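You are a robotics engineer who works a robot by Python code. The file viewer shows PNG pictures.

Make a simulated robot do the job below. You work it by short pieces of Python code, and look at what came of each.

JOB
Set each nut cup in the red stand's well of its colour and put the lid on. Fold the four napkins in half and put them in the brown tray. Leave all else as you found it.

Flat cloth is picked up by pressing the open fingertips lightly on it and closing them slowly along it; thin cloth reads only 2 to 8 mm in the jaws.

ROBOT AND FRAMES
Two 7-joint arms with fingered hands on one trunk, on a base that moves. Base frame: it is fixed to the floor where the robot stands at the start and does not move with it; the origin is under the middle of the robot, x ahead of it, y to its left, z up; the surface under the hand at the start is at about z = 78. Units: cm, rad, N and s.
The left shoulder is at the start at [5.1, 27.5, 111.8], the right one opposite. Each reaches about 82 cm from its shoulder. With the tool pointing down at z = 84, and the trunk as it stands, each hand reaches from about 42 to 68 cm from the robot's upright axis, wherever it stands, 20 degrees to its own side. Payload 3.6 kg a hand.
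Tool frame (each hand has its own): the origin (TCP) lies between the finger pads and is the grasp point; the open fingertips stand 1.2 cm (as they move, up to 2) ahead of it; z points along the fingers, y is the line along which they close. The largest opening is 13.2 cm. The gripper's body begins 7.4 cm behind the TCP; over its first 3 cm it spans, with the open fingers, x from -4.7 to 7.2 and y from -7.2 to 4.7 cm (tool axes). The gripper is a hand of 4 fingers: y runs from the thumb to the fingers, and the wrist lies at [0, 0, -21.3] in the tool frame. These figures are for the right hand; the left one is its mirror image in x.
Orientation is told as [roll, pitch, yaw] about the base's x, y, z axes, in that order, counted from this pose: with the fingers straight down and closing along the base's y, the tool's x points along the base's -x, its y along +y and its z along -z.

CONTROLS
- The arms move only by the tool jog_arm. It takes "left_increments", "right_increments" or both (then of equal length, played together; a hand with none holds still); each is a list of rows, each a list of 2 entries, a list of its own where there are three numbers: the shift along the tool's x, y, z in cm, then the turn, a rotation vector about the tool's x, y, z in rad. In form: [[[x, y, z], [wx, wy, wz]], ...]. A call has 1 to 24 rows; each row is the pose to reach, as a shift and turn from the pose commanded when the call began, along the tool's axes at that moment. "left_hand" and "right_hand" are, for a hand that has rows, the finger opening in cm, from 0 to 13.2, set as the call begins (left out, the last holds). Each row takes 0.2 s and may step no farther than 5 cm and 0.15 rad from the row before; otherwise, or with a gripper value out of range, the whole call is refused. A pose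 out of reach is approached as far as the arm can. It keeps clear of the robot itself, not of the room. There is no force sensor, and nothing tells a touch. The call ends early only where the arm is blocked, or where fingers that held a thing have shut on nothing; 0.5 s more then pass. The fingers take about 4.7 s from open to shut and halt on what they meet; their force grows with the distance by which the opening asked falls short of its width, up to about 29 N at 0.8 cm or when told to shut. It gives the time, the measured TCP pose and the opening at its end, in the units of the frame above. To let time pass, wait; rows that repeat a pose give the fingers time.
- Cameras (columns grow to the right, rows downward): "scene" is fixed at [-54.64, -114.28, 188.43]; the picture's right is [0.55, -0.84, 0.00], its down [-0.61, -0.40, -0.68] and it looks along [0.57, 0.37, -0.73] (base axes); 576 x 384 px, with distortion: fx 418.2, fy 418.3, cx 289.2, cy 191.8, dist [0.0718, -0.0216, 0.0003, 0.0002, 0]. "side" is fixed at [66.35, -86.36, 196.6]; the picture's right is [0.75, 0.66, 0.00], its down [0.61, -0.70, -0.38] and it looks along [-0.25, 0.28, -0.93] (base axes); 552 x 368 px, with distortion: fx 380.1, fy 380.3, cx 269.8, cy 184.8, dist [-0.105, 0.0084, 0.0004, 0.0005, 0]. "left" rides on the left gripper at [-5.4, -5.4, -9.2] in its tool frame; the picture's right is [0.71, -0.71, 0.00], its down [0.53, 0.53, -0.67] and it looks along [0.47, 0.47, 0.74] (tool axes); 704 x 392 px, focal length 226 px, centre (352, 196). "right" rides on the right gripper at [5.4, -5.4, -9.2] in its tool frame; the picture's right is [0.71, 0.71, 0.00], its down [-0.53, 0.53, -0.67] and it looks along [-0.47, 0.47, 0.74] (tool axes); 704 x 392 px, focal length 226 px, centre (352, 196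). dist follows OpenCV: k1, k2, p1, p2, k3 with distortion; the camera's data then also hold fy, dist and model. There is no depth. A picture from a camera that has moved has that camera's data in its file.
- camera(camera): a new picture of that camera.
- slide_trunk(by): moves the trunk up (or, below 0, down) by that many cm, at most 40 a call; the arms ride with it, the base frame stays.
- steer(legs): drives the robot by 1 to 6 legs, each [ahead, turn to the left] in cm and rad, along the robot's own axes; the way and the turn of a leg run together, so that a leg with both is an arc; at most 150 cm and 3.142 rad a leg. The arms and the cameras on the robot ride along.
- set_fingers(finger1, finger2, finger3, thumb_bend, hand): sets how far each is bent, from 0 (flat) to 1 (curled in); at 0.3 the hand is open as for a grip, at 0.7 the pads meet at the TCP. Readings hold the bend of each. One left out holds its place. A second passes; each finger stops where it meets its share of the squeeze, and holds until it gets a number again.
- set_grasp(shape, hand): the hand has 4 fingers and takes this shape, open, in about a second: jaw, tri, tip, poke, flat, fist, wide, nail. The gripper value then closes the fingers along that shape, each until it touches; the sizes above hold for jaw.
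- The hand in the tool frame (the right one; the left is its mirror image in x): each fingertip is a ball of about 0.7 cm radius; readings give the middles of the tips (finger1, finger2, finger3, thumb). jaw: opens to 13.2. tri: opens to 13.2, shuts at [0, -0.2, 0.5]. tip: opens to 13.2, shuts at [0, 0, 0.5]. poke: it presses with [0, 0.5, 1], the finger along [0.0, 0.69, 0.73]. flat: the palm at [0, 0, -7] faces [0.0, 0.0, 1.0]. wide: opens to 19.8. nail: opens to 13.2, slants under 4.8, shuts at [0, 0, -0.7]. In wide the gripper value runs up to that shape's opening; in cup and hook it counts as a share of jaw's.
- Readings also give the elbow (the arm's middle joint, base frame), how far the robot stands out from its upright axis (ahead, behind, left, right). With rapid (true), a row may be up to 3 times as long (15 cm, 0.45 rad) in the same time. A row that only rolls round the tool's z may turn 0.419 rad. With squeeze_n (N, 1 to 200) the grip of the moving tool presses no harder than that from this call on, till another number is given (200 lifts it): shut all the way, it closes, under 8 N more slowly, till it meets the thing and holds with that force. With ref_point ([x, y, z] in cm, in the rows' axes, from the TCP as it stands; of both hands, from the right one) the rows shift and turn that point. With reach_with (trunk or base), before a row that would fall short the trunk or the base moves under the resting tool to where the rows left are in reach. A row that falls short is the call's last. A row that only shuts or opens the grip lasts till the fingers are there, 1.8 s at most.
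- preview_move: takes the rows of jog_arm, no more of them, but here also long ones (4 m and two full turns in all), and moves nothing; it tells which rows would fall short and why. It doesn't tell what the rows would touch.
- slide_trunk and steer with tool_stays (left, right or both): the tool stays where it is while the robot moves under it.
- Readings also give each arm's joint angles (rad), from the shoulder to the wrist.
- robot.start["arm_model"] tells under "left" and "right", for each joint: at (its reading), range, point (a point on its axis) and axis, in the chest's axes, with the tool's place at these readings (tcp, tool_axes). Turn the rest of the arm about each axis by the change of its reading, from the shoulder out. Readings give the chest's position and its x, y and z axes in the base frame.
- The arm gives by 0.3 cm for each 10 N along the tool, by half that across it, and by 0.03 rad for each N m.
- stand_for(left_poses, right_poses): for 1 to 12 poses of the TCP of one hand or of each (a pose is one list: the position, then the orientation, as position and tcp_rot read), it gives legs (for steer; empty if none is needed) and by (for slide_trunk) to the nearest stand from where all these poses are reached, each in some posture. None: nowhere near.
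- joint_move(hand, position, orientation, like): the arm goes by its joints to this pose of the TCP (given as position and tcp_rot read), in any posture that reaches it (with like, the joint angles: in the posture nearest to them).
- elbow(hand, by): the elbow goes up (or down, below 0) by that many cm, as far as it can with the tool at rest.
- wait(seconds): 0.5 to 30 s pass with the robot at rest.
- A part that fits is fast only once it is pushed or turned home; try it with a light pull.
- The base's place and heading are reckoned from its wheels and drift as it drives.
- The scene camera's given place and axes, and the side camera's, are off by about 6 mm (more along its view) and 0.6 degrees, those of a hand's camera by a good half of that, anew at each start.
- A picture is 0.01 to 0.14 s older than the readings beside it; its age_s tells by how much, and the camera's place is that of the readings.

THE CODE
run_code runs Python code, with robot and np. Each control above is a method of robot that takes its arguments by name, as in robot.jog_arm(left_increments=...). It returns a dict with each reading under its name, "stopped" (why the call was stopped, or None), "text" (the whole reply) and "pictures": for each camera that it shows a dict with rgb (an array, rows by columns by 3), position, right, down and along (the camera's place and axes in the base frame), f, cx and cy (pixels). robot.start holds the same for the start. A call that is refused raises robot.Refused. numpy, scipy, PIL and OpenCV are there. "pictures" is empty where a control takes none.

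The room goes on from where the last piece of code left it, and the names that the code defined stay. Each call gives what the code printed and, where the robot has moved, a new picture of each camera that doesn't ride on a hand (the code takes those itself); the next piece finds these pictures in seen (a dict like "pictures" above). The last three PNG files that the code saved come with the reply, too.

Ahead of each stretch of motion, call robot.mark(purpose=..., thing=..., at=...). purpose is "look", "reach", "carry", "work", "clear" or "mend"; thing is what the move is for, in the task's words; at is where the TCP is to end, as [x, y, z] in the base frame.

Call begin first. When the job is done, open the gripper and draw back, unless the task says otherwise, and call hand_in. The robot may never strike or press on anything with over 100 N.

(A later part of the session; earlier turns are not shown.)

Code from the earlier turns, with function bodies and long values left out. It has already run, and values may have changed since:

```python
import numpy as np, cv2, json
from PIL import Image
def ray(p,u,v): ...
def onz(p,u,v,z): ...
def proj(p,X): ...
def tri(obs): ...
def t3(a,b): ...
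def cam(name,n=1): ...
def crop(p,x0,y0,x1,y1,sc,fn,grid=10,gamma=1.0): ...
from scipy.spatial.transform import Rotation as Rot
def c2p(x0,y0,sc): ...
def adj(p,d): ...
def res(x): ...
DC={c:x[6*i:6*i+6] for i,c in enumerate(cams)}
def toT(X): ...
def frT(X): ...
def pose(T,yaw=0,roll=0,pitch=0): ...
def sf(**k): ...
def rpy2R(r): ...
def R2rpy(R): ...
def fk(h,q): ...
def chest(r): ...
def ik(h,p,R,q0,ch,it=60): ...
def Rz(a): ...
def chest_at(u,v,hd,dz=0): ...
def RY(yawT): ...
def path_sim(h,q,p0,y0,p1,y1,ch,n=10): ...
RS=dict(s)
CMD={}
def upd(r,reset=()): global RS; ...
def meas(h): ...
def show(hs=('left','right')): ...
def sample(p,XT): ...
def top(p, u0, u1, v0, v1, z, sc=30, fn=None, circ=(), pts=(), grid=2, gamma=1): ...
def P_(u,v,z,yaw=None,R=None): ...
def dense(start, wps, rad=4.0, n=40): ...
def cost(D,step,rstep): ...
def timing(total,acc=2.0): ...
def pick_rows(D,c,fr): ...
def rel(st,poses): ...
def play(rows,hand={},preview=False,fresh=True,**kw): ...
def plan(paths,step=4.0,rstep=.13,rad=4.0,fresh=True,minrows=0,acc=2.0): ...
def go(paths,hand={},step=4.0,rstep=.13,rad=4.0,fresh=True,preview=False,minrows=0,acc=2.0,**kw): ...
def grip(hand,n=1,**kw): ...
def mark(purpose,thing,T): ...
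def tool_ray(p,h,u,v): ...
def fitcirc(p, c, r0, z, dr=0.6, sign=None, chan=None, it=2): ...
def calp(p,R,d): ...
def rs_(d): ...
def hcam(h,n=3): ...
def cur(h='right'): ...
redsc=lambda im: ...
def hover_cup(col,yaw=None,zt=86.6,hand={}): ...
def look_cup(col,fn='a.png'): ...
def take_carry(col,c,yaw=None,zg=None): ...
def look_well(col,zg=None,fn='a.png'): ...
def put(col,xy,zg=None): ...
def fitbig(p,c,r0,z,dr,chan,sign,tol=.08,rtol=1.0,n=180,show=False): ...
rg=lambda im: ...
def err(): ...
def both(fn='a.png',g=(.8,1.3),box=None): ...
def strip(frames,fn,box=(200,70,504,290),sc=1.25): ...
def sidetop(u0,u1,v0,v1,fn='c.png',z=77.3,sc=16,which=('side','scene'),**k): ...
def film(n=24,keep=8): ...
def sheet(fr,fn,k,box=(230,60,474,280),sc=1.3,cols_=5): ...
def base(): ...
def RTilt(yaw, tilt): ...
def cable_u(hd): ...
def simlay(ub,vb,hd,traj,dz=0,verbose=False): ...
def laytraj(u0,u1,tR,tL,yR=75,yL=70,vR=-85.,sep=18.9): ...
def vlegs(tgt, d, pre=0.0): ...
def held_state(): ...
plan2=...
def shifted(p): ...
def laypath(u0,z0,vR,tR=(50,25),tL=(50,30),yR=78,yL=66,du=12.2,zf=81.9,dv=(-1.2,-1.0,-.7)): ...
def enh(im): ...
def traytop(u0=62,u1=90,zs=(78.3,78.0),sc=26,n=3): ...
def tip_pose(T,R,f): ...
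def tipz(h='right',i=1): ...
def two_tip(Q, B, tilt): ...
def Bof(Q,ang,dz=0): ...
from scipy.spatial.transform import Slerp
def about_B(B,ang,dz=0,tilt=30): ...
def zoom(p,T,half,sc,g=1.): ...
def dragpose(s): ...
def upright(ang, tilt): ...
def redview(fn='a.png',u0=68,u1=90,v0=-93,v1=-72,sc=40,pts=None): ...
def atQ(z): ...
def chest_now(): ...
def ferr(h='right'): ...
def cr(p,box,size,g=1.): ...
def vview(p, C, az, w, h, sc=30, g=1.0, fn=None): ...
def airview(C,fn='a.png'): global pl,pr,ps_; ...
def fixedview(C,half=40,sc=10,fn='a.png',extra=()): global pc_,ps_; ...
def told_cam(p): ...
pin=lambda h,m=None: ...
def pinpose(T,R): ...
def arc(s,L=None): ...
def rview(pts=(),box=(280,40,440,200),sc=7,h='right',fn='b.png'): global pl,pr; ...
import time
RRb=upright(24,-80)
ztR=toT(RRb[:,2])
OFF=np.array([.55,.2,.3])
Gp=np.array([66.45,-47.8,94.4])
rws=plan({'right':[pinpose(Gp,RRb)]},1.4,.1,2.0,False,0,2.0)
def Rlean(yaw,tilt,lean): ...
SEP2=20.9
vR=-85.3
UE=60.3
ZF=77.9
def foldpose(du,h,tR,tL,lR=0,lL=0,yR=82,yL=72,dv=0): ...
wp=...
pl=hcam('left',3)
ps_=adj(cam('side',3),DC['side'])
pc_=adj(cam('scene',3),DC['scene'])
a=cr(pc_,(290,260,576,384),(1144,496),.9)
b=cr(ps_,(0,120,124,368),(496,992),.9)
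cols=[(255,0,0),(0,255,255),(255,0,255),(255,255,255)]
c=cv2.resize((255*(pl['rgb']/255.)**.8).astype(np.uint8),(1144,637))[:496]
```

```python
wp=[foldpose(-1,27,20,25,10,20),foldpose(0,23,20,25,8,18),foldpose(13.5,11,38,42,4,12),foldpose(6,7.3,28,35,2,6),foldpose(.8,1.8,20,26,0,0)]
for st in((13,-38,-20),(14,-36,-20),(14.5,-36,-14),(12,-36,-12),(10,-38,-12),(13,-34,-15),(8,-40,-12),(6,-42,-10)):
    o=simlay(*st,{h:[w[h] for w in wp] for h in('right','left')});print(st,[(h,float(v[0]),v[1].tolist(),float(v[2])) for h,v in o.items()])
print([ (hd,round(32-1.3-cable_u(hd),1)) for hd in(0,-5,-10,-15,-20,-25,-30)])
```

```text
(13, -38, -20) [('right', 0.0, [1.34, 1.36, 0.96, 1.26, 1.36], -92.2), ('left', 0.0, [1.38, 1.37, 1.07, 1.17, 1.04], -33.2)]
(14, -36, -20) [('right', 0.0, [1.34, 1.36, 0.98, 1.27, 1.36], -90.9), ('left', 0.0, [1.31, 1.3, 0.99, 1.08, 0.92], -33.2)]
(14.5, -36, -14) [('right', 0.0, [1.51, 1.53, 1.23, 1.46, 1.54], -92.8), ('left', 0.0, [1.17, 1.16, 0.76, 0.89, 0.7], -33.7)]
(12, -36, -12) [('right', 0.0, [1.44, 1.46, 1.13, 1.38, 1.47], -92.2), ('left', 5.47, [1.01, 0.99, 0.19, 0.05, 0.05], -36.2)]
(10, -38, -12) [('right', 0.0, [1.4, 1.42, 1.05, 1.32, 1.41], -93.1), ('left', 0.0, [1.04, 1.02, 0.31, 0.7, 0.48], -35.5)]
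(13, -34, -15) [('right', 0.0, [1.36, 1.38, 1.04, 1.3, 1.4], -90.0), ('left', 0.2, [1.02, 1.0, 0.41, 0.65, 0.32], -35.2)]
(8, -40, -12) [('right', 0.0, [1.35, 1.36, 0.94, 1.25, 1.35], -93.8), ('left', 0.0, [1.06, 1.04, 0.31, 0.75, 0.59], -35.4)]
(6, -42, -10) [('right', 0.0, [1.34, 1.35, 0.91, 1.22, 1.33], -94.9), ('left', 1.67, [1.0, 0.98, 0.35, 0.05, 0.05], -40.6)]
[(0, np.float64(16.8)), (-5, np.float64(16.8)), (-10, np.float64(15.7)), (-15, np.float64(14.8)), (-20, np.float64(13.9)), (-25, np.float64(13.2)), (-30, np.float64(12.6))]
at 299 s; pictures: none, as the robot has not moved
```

```python
PLa=pin('left',CMD['left']);PRa=pin('right',CMD['right']);PLb=np.array([68.6,-23.9,112.3]);PRb=np.array([69.6,-44.7,112.])
sl_=Slerp([0,1],Rot.from_matrix([CMD['left'][1],Rlean(90,25,22)]));sr_=Slerp([0,1],Rot.from_matrix([CMD['right'][1],Rlean(95,25,-25)]))
Da=PRa-PLa;Db=PRb-PLb;print(np.linalg.norm(Da),np.linalg.norm(Db))
rws={'left':[],'right':[]};N=18
for k in range(1,N+1):
    s=k/N;s=s*s*(3-2*s)*.7+.3*s
    D=Da+(Db-Da)*s;D=D/np.linalg.norm(D)*(20.75-.7*np.sin(np.pi*s));Lp=PLa+(PLb-PLa)*s
    rws['left'].append(pinpose(Lp,sl_(s).as_matrix()));rws['right'].append(pinpose(Lp+D,sr_(s).as_matrix()))
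    tl=[rws['left'][-1][0]+rws['left'][-1][1]@np.array(f) for f in RS['left_fingertips']];tr=[rws['right'][-1][0]+rws['right'][-1][1]@np.array(f) for f in RS['right_fingertips']]
    print(round(min(np.linalg.norm(a-b) for a in tl for b in tr),1),end=' ')
rr=play(rws,preview=True,fresh=False)
print(simlay(15.6,-44.4,2.7,{h:rws[h][3::4]+rws[h][-1:] for h in rws},verbose=True))
```

```text
20.703924748704043 20.826185440449727
10.1 10.5 11.0 11.7 12.2 12.3 12.4 12.5 12.3 11.0 9.7 8.6 7.7 7.0 6.6 6.4 6.3 6.3 every row is in reach
right [ 66.77 -48.52  95.66] 0.0 [ 1.11  0.69 -0.85  1.22 -0.77  1.27  0.16] [ 49.22 -83.63 100.98]
right [ 67.44 -49.4   99.76] 0.0 [ 1.25  0.86 -0.93  1.48 -0.96  1.1   0.43] [ 49.17 -86.81 106.94]
right [ 68.58 -48.55 106.49] 0.0 [ 1.54  0.92 -1.05  1.58 -1.2   1.09  0.78] [ 49.7  -85.78 115.31]
right [ 69.29 -45.78 111.35] 0.0 [ 1.79  0.84 -1.16  1.55 -1.38  1.18  1.01] [ 50.11 -81.39 121.26]
right [ 69.42 -44.85 112.41] 0.0 [ 1.85  0.8  -1.18  1.53 -1.42  1.21  1.05] [ 50.11 -79.85 122.62]
left [ 69.95 -39.47 114.14] 0.0 [ 1.76  0.68 -0.95  1.53 -1.74  1.47  2.1 ] [ 48.37  -8.78 119.92]
left [ 69.45 -34.42 113.68] 0.0 [ 1.68  0.82 -0.91  1.61 -1.66  1.45  1.72] [ 46.94  -4.09 118.86]
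left [ 68.92 -28.95 113.19] 0.0 [ 1.61  0.95 -0.85  1.65 -1.56  1.45  1.28] [ 44.9    0.07 117.83]
left [ 68.51 -24.78 112.82] 0.0 [ 1.55  1.04 -0.81  1.65 -1.49  1.47  0.93] [ 43.23   2.58 117.18]
left [ 68.4  -23.71 112.72] 0.0 [ 1.54  1.06 -0.8   1.64 -1.47  1.48  0.84] [ 42.81   3.13 117.04]
{'right': (np.float64(0.0), array([1.22, 1.48, 1.58, 1.55, 1.53]), np.float64(-86.8)), 'left': (np.float64(0.0), array([1.53, 1.61, 1.65, 1.65, 1.64]), np.float64(-8.8))}
at 299 s; pictures: scene, side
```

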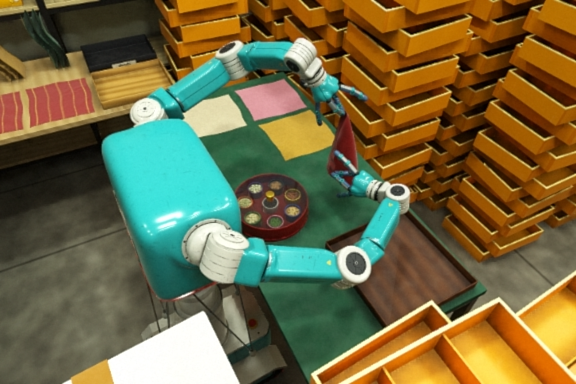

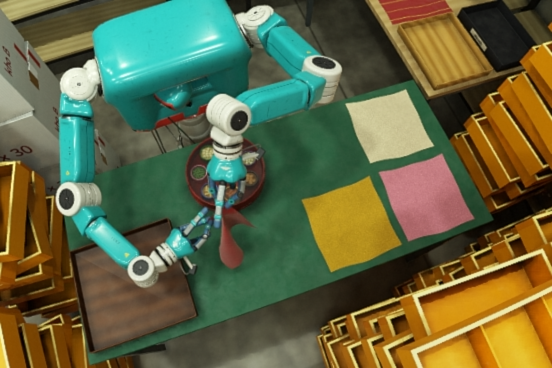

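```python
mark('mend','red napkin',toT(rws['right'][-1][0]))
r=play(rws,fresh=False);show()
time.sleep(2)
both('b.png');fixedview([69,-34,101],half=55,sc=8);print(np.linalg.norm(pin('left')-pin('right')),RS['left_fingertips'],RS['right_fingertips'])
```

```text
t 303.5 base [ 15.6  -44.38] 2.7 chest [-7.82, -46.87, 109.17] [0.8866, -0.4594, -0.0533]
left [ 68.31 -23.69 112.89] [-27.1   19.88  80.39] w 0.0 elbow [ 42.84   3.21 116.91] q [1.539, 1.065, -0.787, 1.653, -1.473, 1.487, 0.85]
right [ 69.33 -44.91 112.53] [-27.22 -22.57 106.18] w 0.0 elbow [ 50.09 -79.85 122.53] q [1.852, 0.799, -1.168, 1.527, -1.421, 1.229, 1.056]
origin 202 149
origin 265 77
20.831314758800808 [[-7.59, 0.01, 0.39], [-0.06, 0.37, 0.5], [7.52, 0.03, 0.43], [-0.03, -0.38, 0.5]] [[7.48, 0.07, 0.41], [-0.02, 0.54, 0.98], [-7.59, -0.03, 0.38], [-0.01, -0.21, 0.62]]
at 305 s; pictures: scene, side, b.png, a.png
```

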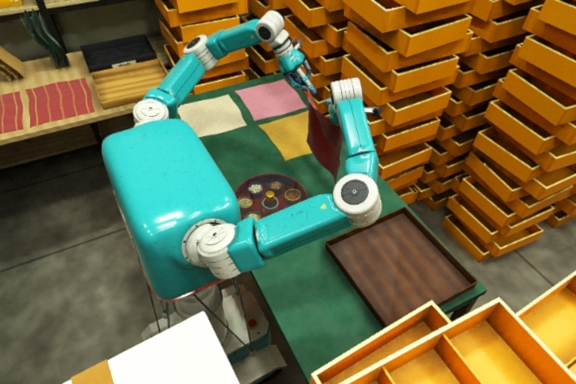

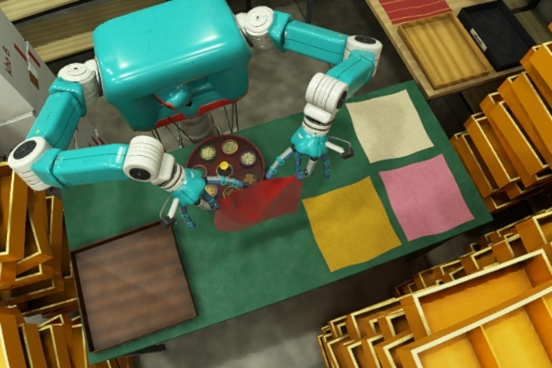

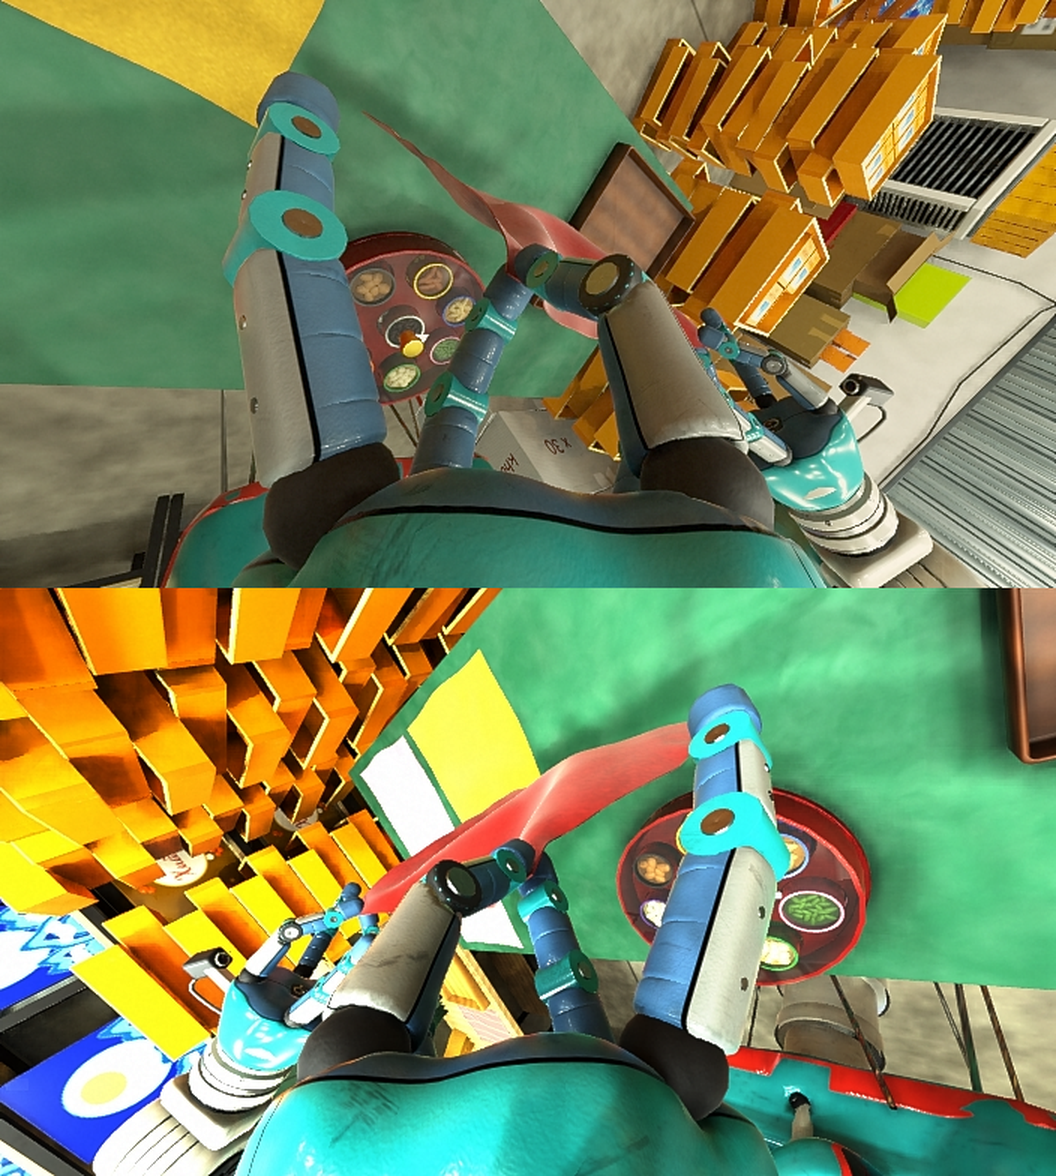

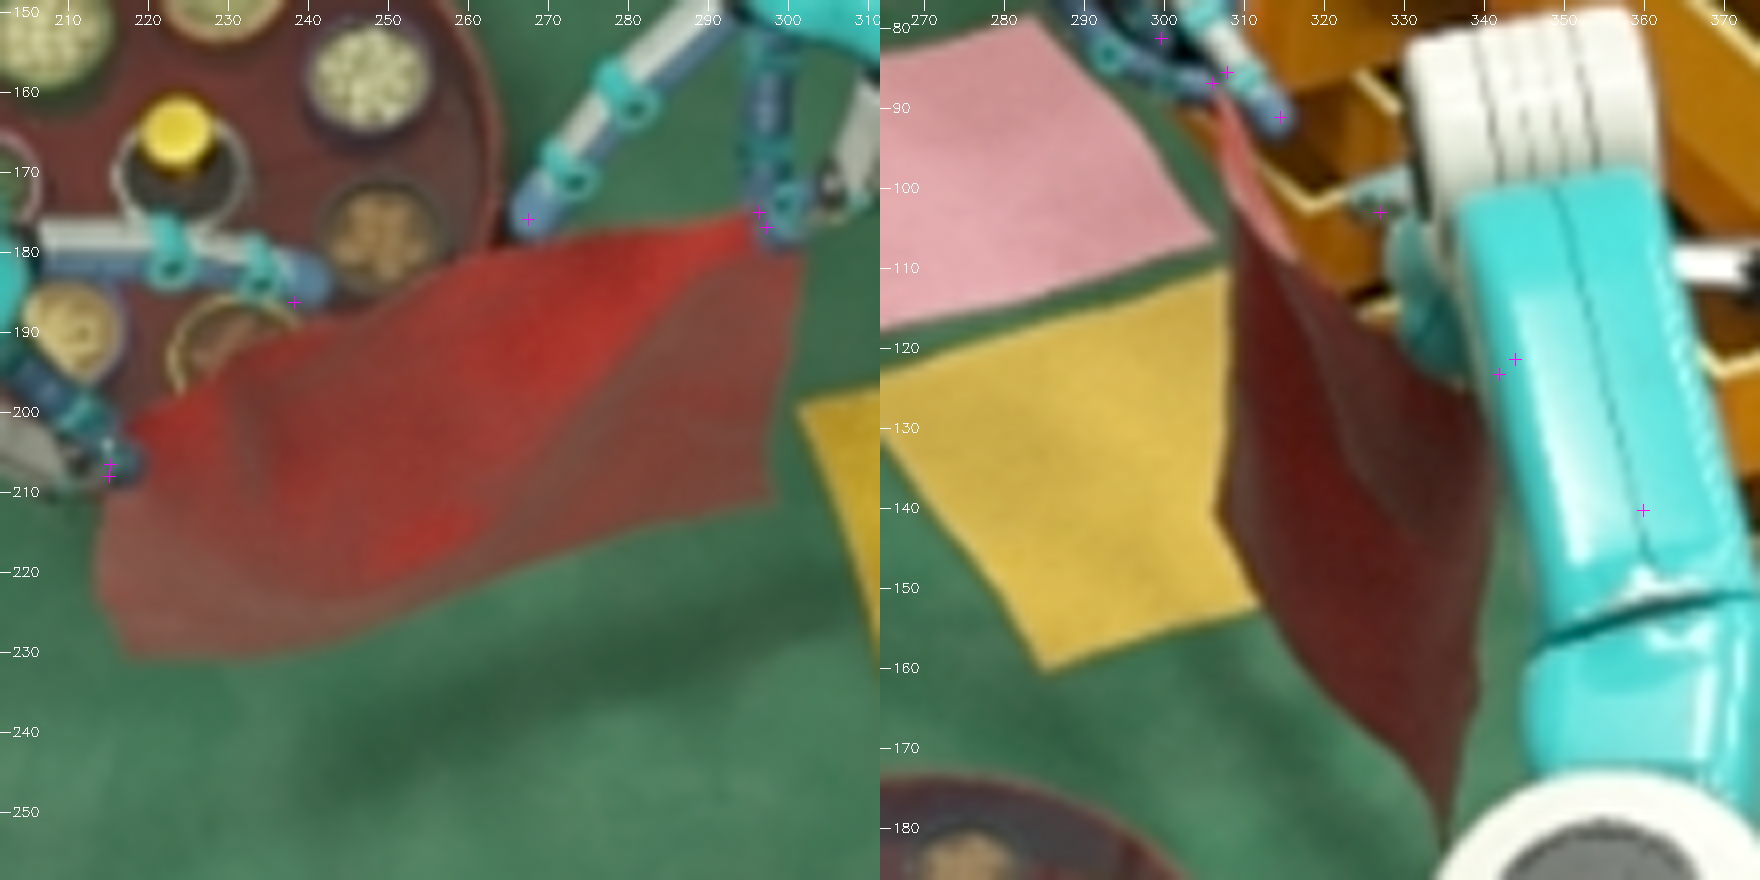

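```python
for nm,a,b in(('BL',(298.5,211),(306.5,141)),('BR',(217,230.5),(335,183))):
    X,e=tri([(told_cam(ps_),*a),(told_cam(pc_),*b)]);print(nm,toT(X).round(1),e)
print(pin('left'),pin('right'))
def simlegs(legs,hs=('right',)):
    u,v,h=base();h=np.radians(h);rel_={k:Rz(-h)@(toT(np.array(RS[k+'_elbow']))-[u,v,0]) for k in hs}
    for L,a in legs:
        for k in range(4):
            ch_=L/4*np.sinc(a/4/2/np.pi);u+=ch_*np.cos(h+a/8);v+=ch_*np.sin(h+a/8);h+=a/4
            if k%2: print(round(u,1),round(v,1),round(np.degrees(h),1),'lim',round(float(32-1.3-cable_u(np.degrees(h))),1),[(Rz(h)@x+[u,v,0]).round(1).tolist() for x in rel_.values()])
legs=[[-5.,np.radians(-27)],[-20.,0.],[10.,np.radians(37)],[10.7,np.radians(-34)]]
simlegs(legs)
```

```text
BL [ 70.1 -22.3  87.8] [0.14, 0.14]
BR [ 67.9 -46.7  88.6] [0.16, 0.16]
[ 68.51 -23.88 112.47] [ 69.5  -44.68 112.12]
13.1 -44.2 -10.8 lim 15.6 [[38.4, -86.7, 122.5]]
10.7 -43.5 -24.3 lim 13.3 [[25.4, -90.7, 122.5]]
1.6 -39.3 -24.3 lim 13.3 [[16.3, -86.6, 122.5]]
-7.5 -35.2 -24.3 lim 13.3 [[7.1, -82.5, 122.5]]
-2.7 -36.5 -5.8 lim 16.6 [[26.2, -76.7, 122.5]]
2.3 -36.2 12.7 lim 16.0 [[42.4, -65.2, 122.5]]
7.6 -35.8 -4.3 lim 17.0 [[37.5, -75.2, 122.5]]
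12.8 -37.0 -21.3 lim 13.7 [[29.9, -83.4, 122.5]]
at 305 s; pictures: none, as the robot has not moved
```

```python
PLb=np.array([68.4,-16.7,112.3]);PRb=np.array([69.4,-38.6,112.])
paths={'left':[pinpose(PLb,Rlean(90,25,22))],'right':[pinpose(PRb,Rlean(95,25,-25))]}
mark('mend','red napkin',[59,-85,106])
r=play(plan2(paths,step=1.8,fresh=False,acc=2),fresh=False);show()
legs=[[-5.,float(np.radians(-26))],[-20.,0.],[10.,float(np.radians(37))],[10.5,float(np.radians(-35))]]
simlegs(legs)
```

```text
t 306.6 base [ 15.6  -44.38] 2.7 chest [-7.81, -46.83, 109.17] [0.8866, -0.4594, -0.0532]
left [ 68.09 -16.51 112.87] [-27.1   19.94  80.51] w 0.0 elbow [ 39.55   6.66 116.39] q [1.454, 1.203, -0.728, 1.621, -1.398, 1.503, 0.682]
right [ 69.07 -38.82 112.52] [-27.39 -22.63 106.29] w 0.0 elbow [ 50.89 -74.44 123.02] q [1.908, 0.634, -1.192, 1.401, -1.456, 1.215, 1.105]
13.1 -44.2 -10.3 lim 15.7 [[40.7, -81.4, 123.0]]
10.7 -43.5 -23.3 lim 13.4 [[29.3, -86.0, 123.0]]
1.5 -39.5 -23.3 lim 13.4 [[20.1, -82.0, 123.0]]
-7.6 -35.6 -23.3 lim 13.4 [[10.9, -78.1, 123.0]]
-2.8 -36.8 -4.8 lim 16.9 [[28.2, -71.2, 123.0]]
2.1 -36.4 13.7 lim 15.7 [[42.5, -59.2, 123.0]]
7.4 -36.0 -3.8 lim 17.0 [[39.0, -69.8, 123.0]]
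12.5 -37.1 -21.3 lim 13.7 [[32.5, -78.9, 123.0]]
at 307 s; pictures: scene, side
```

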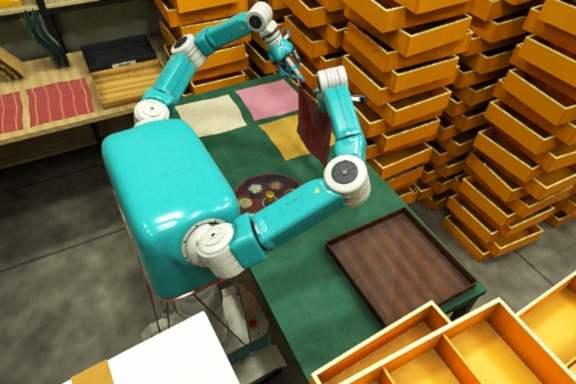

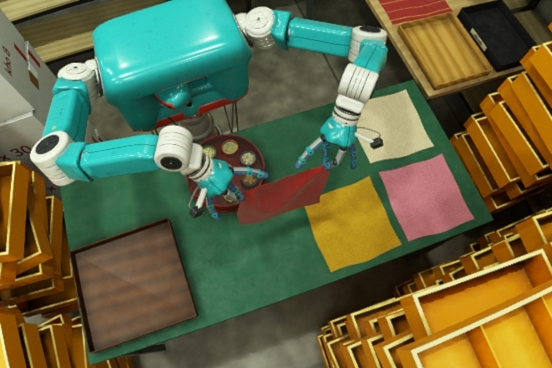

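```python
r=upd(robot.steer(legs=legs));show();print([l for l in r['text'].split('\n') if 'short' in l or 'bump' in l])
print(np.linalg.norm(pin('left')-pin('right')))
for h in('left','right'): CMD[h]=meas(h)
time.sleep(2);both('b.png');
```

```text
t 314.0 base [ 12.25 -35.98] -19.5 chest [-6.32, -38.31, 109.18] [0.6474, -0.7603, -0.0534]
left [ 71.91 -29.88 112.84] [-26.81  20.    57.99] w 0.0 elbow [ 54.28   2.33 116.31] q [1.456, 1.201, -0.728, 1.614, -1.393, 1.508, 0.674]
right [ 64.42 -50.97 112.51] [-27.39 -22.52  84.18] w 0.0 elbow [ 34.   -76.99 122.99] q [1.908, 0.634, -1.192, 1.4, -1.456, 1.218, 1.101]
[]
21.963535703751216
at 316 s; pictures: scene, side, b.png
```

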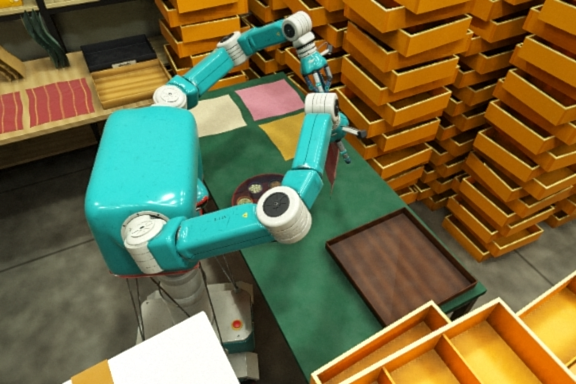

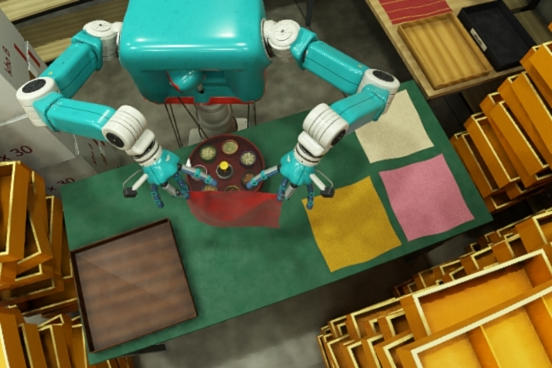

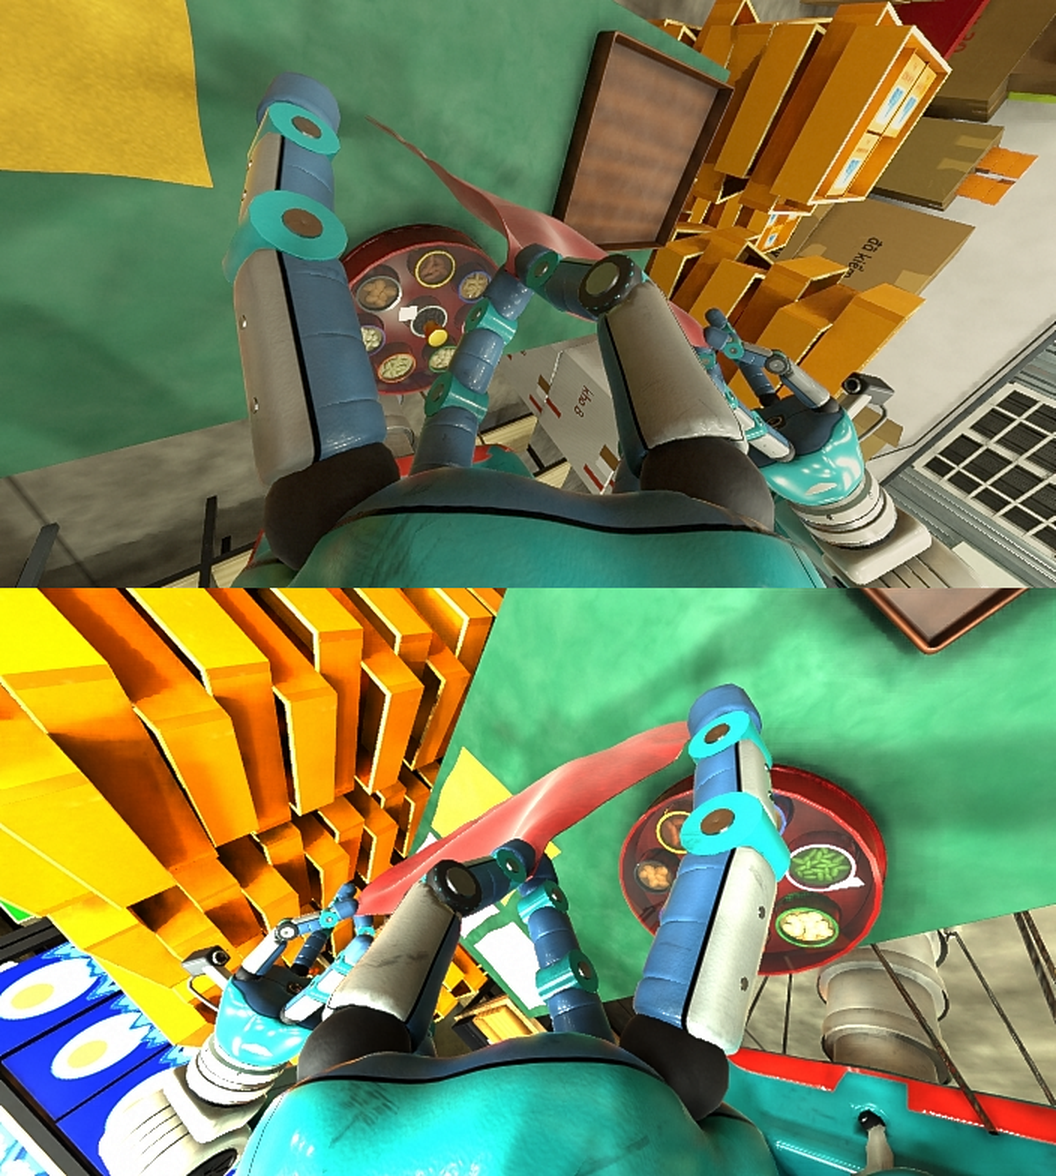

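```python
pl=hcam('left',3);pr=hcam('right',3)
Image.fromarray(np.hstack([top(p,52,92,-98,-54,80.3,18,None,grid=2) for p in(pl,pr)])).save('a.png')
SEP2=22.0;vR=-86.2
wp=[foldpose(-1,27,20,25,10,20),foldpose(0,23,20,25,8,18),foldpose(13.5,11,38,45,4,12),foldpose(6,7.3,28,38,2,6),foldpose(.8,1.8,20,30,0,0,yL=68)]
b_=base();print(simlay(*b_,{h:[w[h] for w in wp] for h in('right','left')},verbose=True))
```

```text
right [ 59.12 -86.26 105.36] 0.0 [ 1.62  1.12 -1.2   1.23 -1.34  1.41  0.25] [ 23.35 -90.04 118.46]
right [ 60.12 -86.25 101.37] 0.0 [ 1.57  1.1  -1.23  1.25 -1.4   1.33  0.28] [ 24.   -90.   116.94]
right [ 73.49 -86.19  89.29] 0.0 [ 1.41  0.72 -1.28  0.82 -1.63  0.81  0.17] [ 31.59 -83.95 108.74]
right [ 66.07 -86.18  85.64] 0.0 [ 1.37  0.89 -1.35  1.15 -1.68  0.93  0.38] [ 27.64 -87.95 109.28]
right [ 60.93 -86.18  80.17] 0.0 [ 1.31  0.93 -1.41  1.26 -1.71  0.97  0.45] [ 26.13 -89.03 108.  ]
left [ 59.16 -63.98 105.63] 0.0 [ 1.78  0.31 -1.08  1.25 -1.81  1.35  1.28] [ 53.3  -26.29 117.  ]
left [ 60.16 -63.99 101.63] 0.0 [ 1.73  0.29 -1.13  1.24 -1.86  1.32  1.28] [ 53.45 -26.56 115.13]
left [ 73.5  -63.99  89.55] 0.0 [ 1.56  0.19 -1.37  0.94 -2.28  0.93  1.26] [ 52.83 -27.68 108.05]
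left [ 66.02 -64.06  85.89] 0.0 [ 1.55  0.11 -1.4   1.05 -2.27  1.16  1.42] [ 51.56 -29.47 107.19]
left [ 60.87 -64.11  80.43] 0.0 [ 1.51 -0.01 -1.42  0.97 -2.19  1.23  1.37] [ 49.19 -31.86 104.86]
{'right': (np.float64(0.0), array([1.23, 1.25, 0.82, 1.15, 1.26]), np.float64(-90.0)), 'left': (np.float64(0.0), array([1.25, 1.24, 0.94, 1.05, 0.97]), np.float64(-31.9))}
at 316 s; pictures: a.png
```

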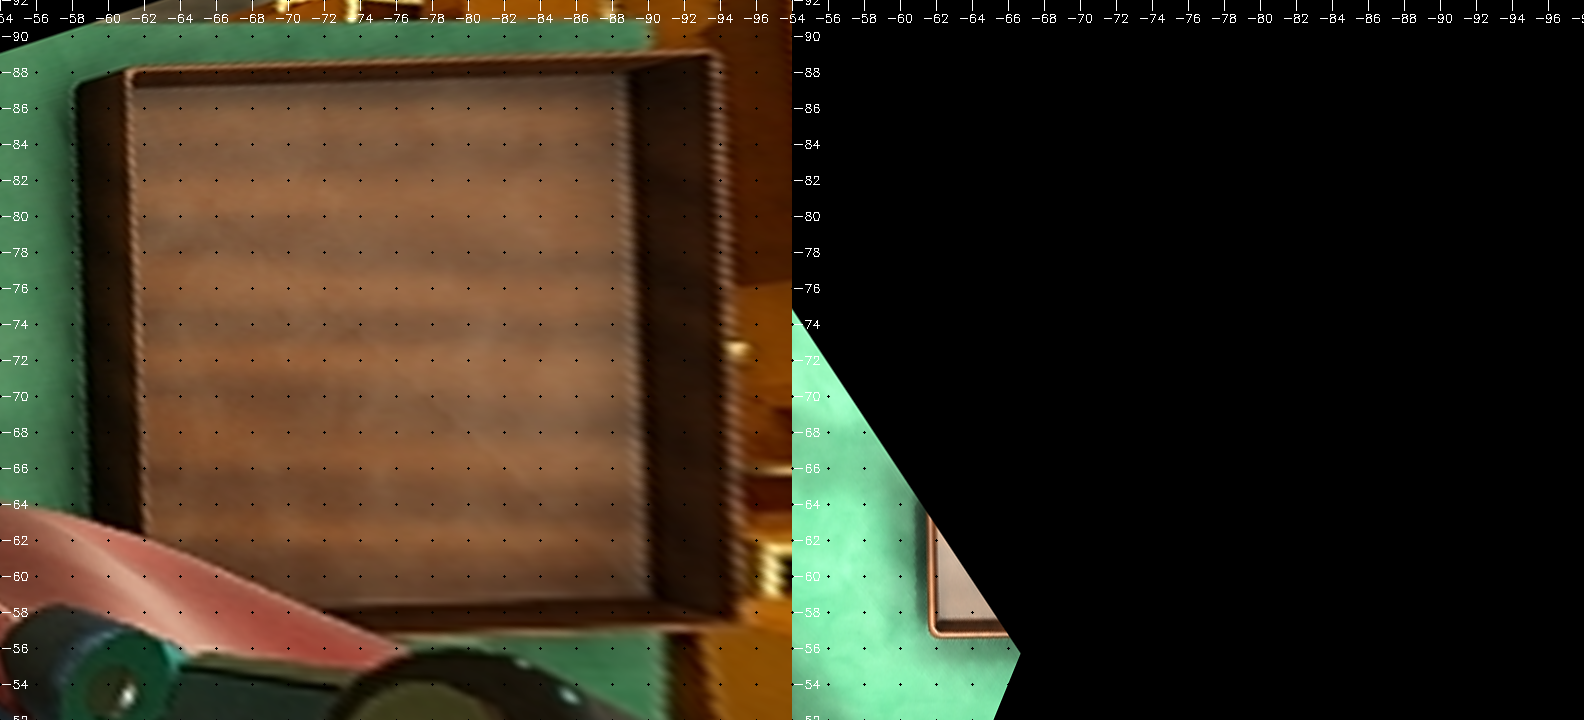

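```python
UE=61.3;vR=-86.8
def fp(uR,uL,h,tR,tL,lR,lL,yR=85,yL=76,dzL=1.0,dv=0): return {'right':pinpose([uR,vR+dv,ZF+h],Rlean(yR,tR,-lR)),'left':pinpose([uL,vR+dv+SEP2,ZF+h+dzL],Rlean(yL,tL,lL))}
w1=fp(62.2,61.5,29.5,20,25,14,20,dv=3);w2=fp(62.2,60.4,25.3,18,22,12,20)
paths={h:[w1[h],w2[h]] for h in w1}
rws=plan2(paths,step=2.6,rad=4,fresh=True,acc=4);print(len(rws['left']),[round(float(np.linalg.norm(pin('left',a)-pin('right',b))),1) for a,b in zip(rws['left'],rws['right'])])
print(simlay(*base(),paths))
rr=play(rws,preview=True)
if 'every row' in rr['text']:
    mark('mend','red napkin',toT(w2['right'][0]));r=play(rws);show();time.sleep(2)
    both('b.png');fixedview([62,-76,88],half=55,sc=8)
```

```text
18 [21.9, 21.9, 21.8, 21.7, 21.7, 21.6, 21.6, 21.6, 21.6, 21.7, 21.7, 21.8, 21.9, 21.9, 22.0, 22.1, 22.1, 22.1]
{'right': (np.float64(0.0), array([1.02, 0.95]), np.float64(-87.7)), 'left': (np.float64(0.0), array([1.25, 1.14]), np.float64(-27.6))}
every row is in reach
t 320.5 base [ 12.25 -35.98] -19.5 chest [-6.33, -38.3, 109.18] [0.6475, -0.7602, -0.0532]
left [ 60.19 -64.57 104.65] [-23.38  18.39  68.19] w 0.0 elbow [ 53.17 -27.52 116.7 ] q [1.794, 0.264, -1.077, 1.161, -1.798, 1.375, 1.307]
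right [ 62.02 -86.87 103.7 ] [-18.16 -11.29  88.76] w 0.0 elbow [ 27.14 -87.89 117.01] q [1.606, 0.991, -1.162, 0.984, -1.333, 1.473, 0.072]
origin 61 186
origin 314 203
at 321 s; pictures: scene, side, b.png, a.png
```

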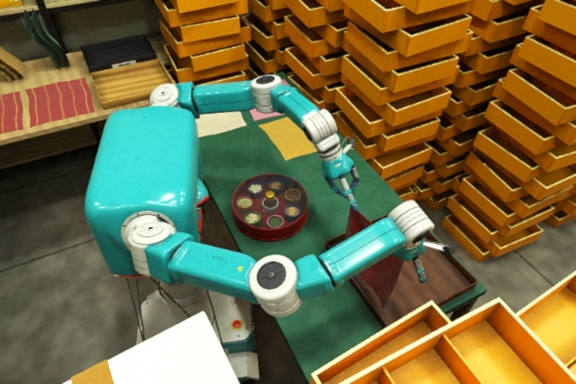

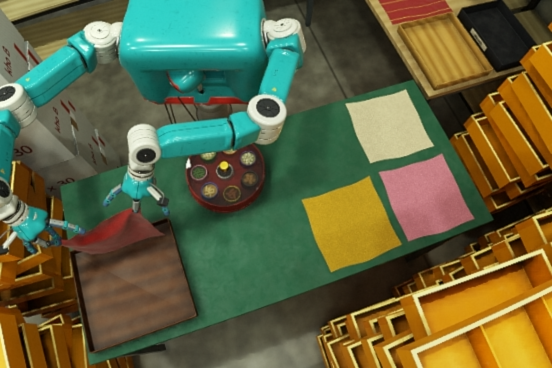

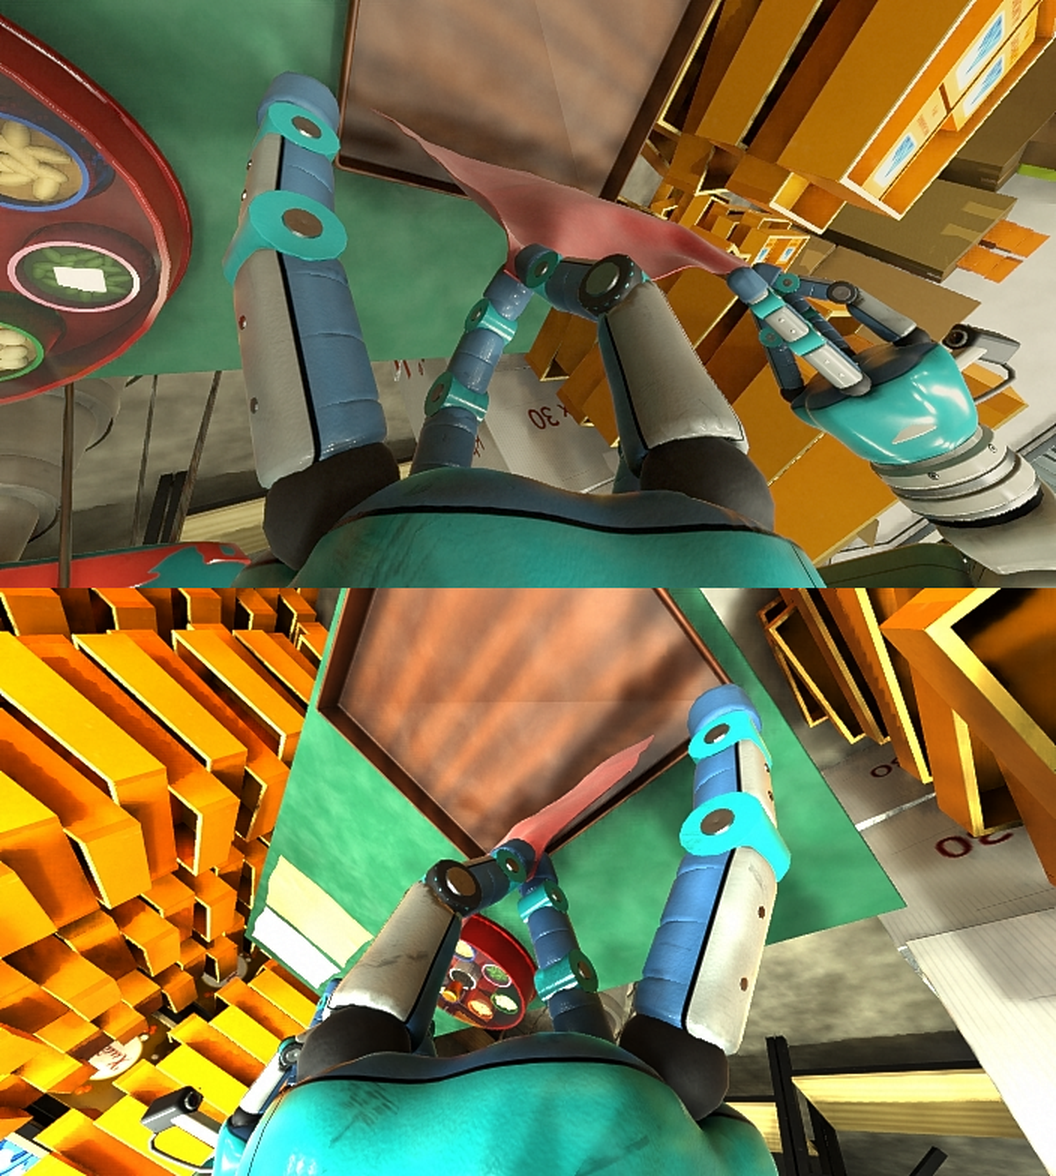

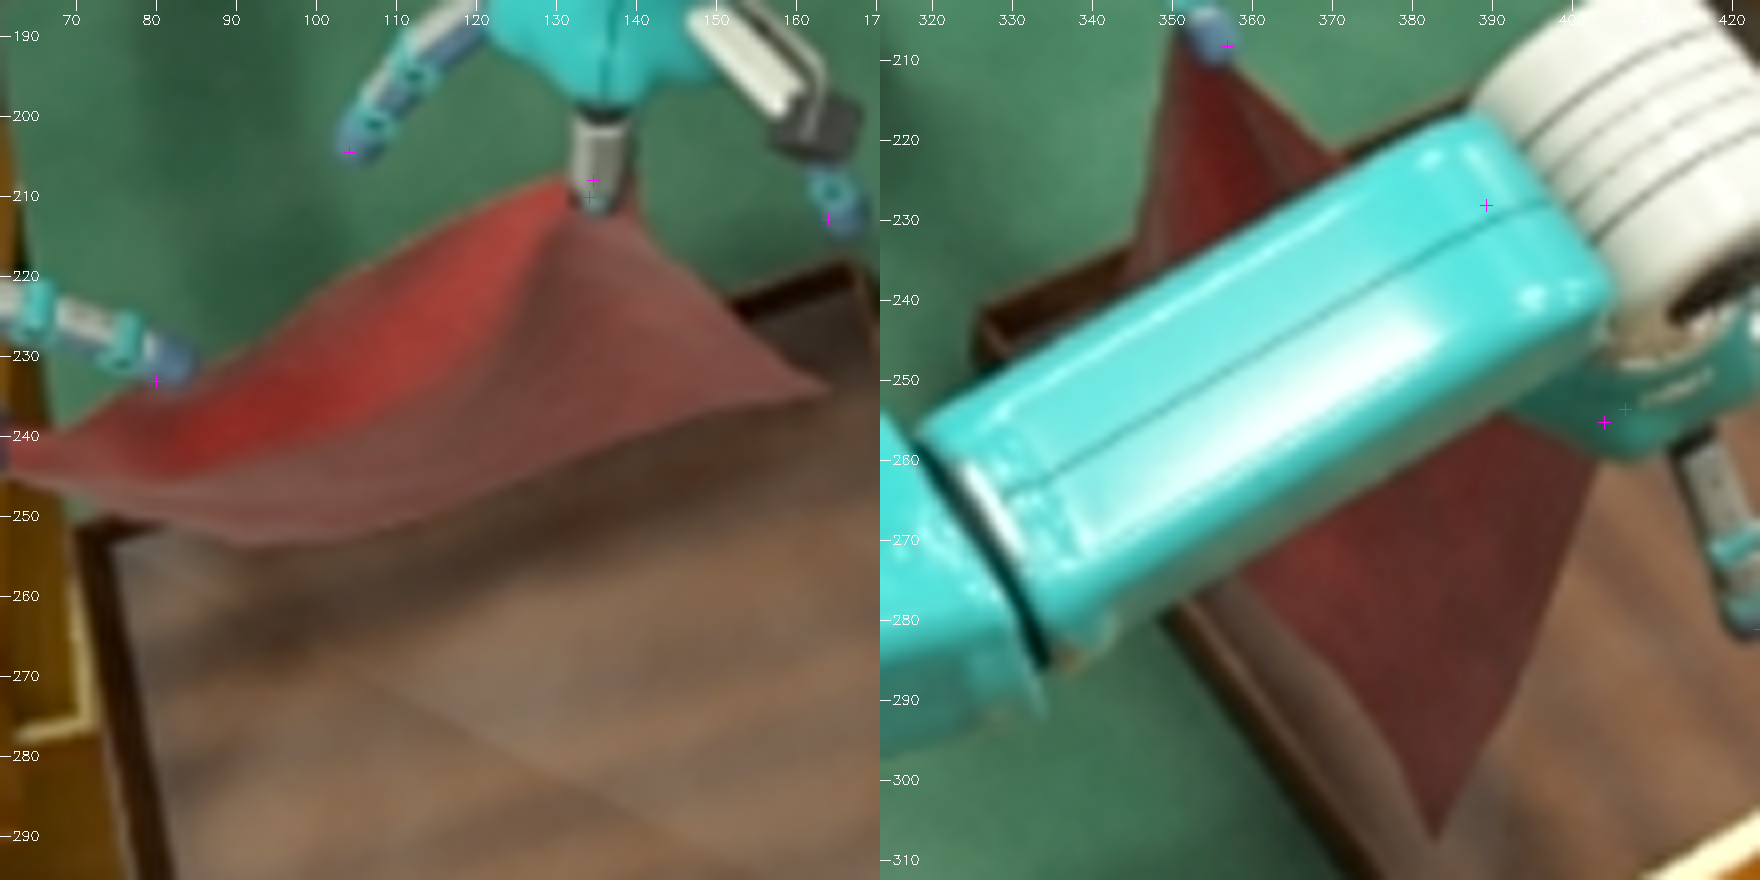

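```python
show()
```

```text
t 320.5 base [ 12.25 -35.98] -19.5 chest [-6.33, -38.3, 109.18] [0.6475, -0.7602, -0.0532]
left [ 60.19 -64.57 104.65] [-23.38  18.39  68.19] w 0.0 elbow [ 53.17 -27.52 116.7 ] q [1.794, 0.264, -1.077, 1.161, -1.798, 1.375, 1.307]
right [ 62.02 -86.87 103.7 ] [-18.16 -11.29  88.76] w 0.0 elbow [ 27.14 -87.89 117.01] q [1.606, 0.991, -1.162, 0.984, -1.333, 1.473, 0.072]
at 321 s; pictures: none, as the robot has not moved
```

```python
ps=both('a.png')
p1=cam('side');p2=cam('scene')
Image.fromarray(np.vstack([cv2.resize(p1['rgb'],(1104,736),interpolation=cv2.INTER_CUBIC),cv2.resize(p2['rgb'],(1104,736),interpolation=cv2.INTER_CUBIC)])).save('b.png')
print(pin('left'),pin('right'))
for h in('left','right'): print(h,[tipz(h,i).round(1).tolist() for i in range(4)])
print(RS.keys())
```

```text
[ 60.32 -64.78 104.21] [ 62.18 -86.79 103.23]
left [[63.0, -58.0, 101.9], [60.0, -64.6, 104.1], [57.6, -71.4, 106.6], [60.7, -64.8, 104.3]]
right [[61.9, -94.1, 101.8], [61.8, -86.7, 102.7], [62.3, -79.4, 104.8], [62.4, -86.8, 103.2]]
dict_keys(['stopped', 'text', 'clock', 'left_position', 'left_tcp_rot', 'left_width', 'left_shape', 'left_bend', 'left_fingertips', 'left_joint angles', 'left_elbow', 'right_position', 'right_tcp_rot', 'right_width', 'right_shape', 'right_bend', 'right_fingertips', 'right_joint angles', 'right_elbow', 'trunk travel left (down, up)', 'robot x, y, heading', 'stands out', 'chest position', 'chest axes', 'pictures', 'arm_model', "left joints allow a turn about the tool's z of", "right joints allow a turn about the tool's z of", 'stopped in row 6 (right hand)', 'stopped in row 2 (right hand)', 'stopped in row 1 (left hand)', 'cut short'])
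at 321 s; pictures: a.png, b.png
```

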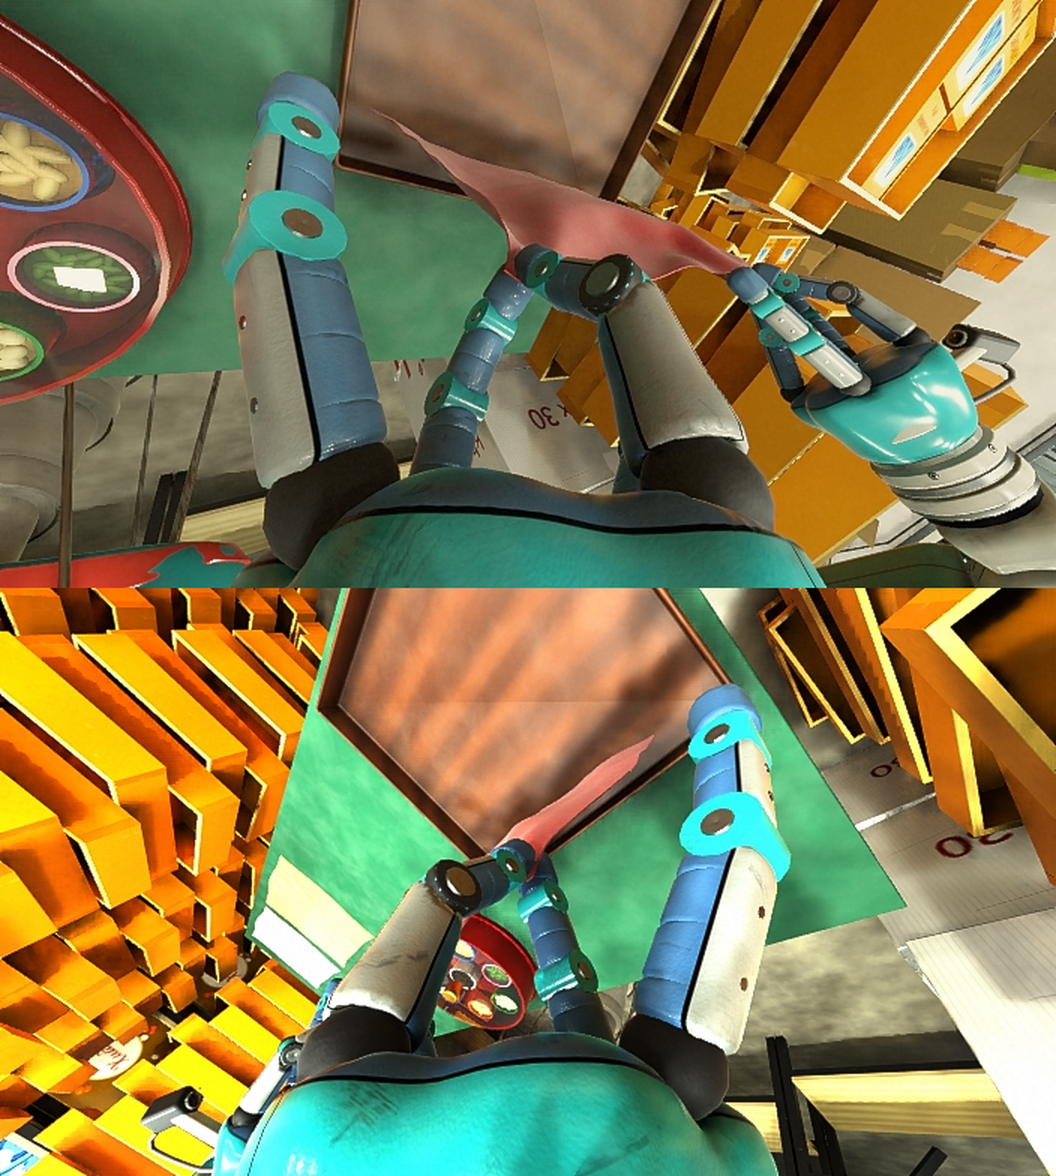

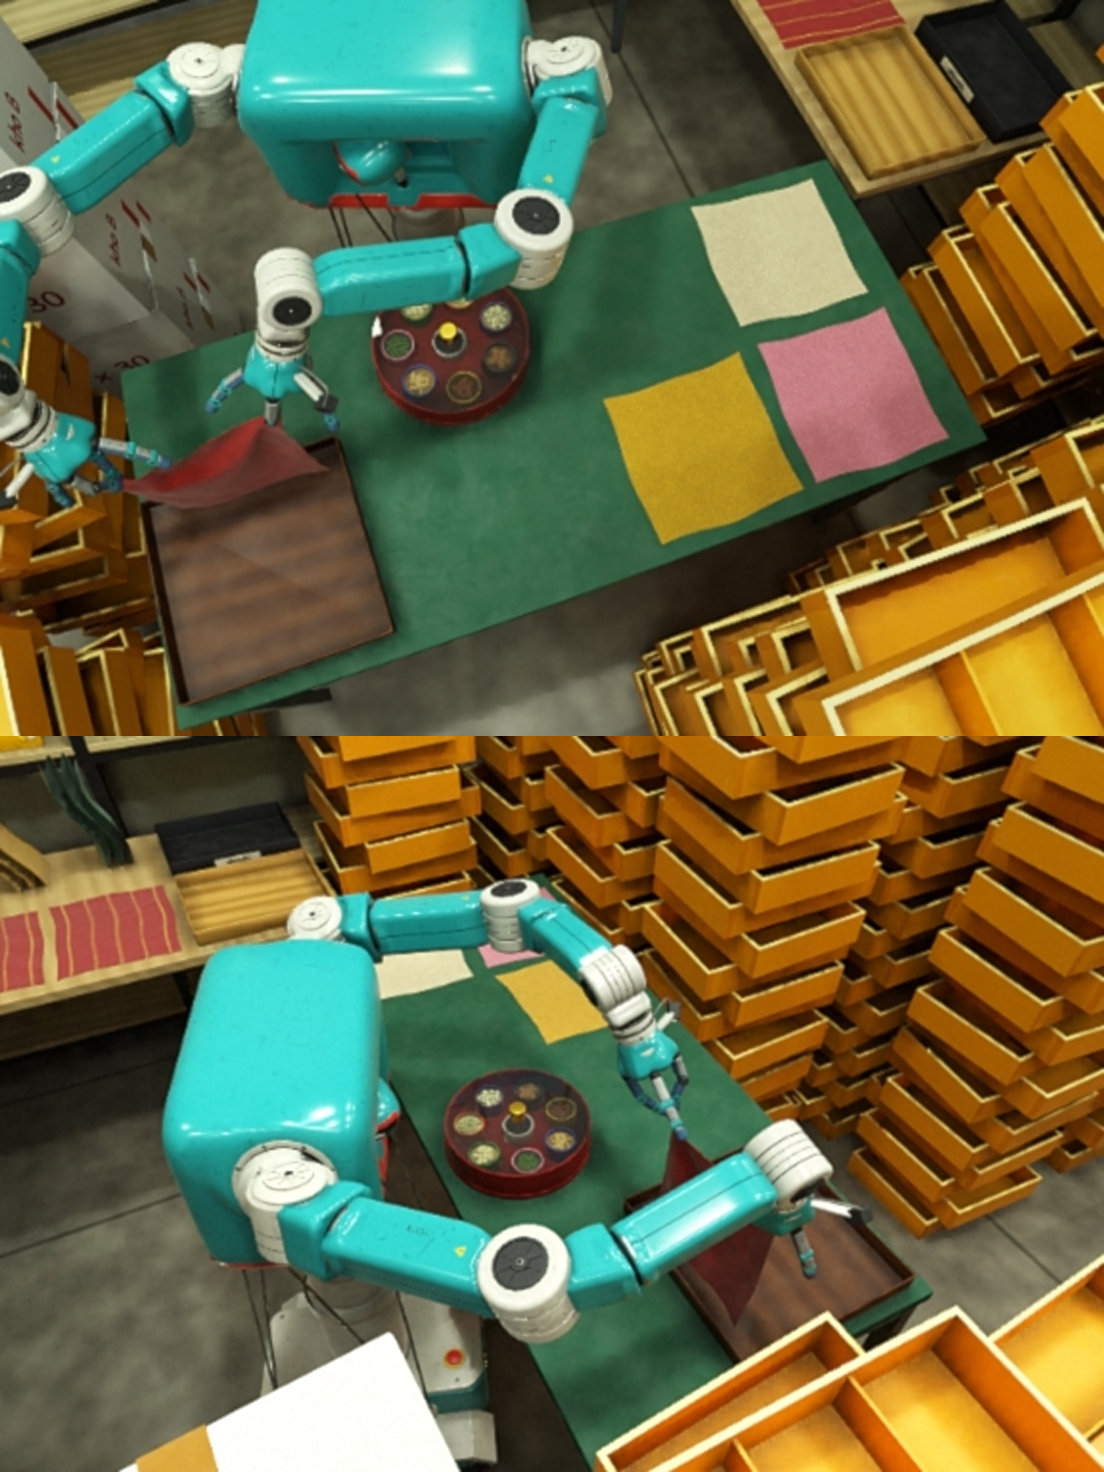

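```python
pl,pr=ps
ps_=adj(cam('side',2),DC['side']);pc_=adj(cam('scene',2),DC['scene'])
X,e=tri([(pl,249,73),(ps_,164,234)]);print('BL',toT(X) if 0 else X,e)
print(OFF,vR,SEP2,ZF)
```

```text
BL [ 21.09 -85.81  78.71] [0.2, 0.2]
[0.55 0.2  0.3 ] -86.8 22.0 77.9
at 321 s; pictures: none, as the robot has not moved
```

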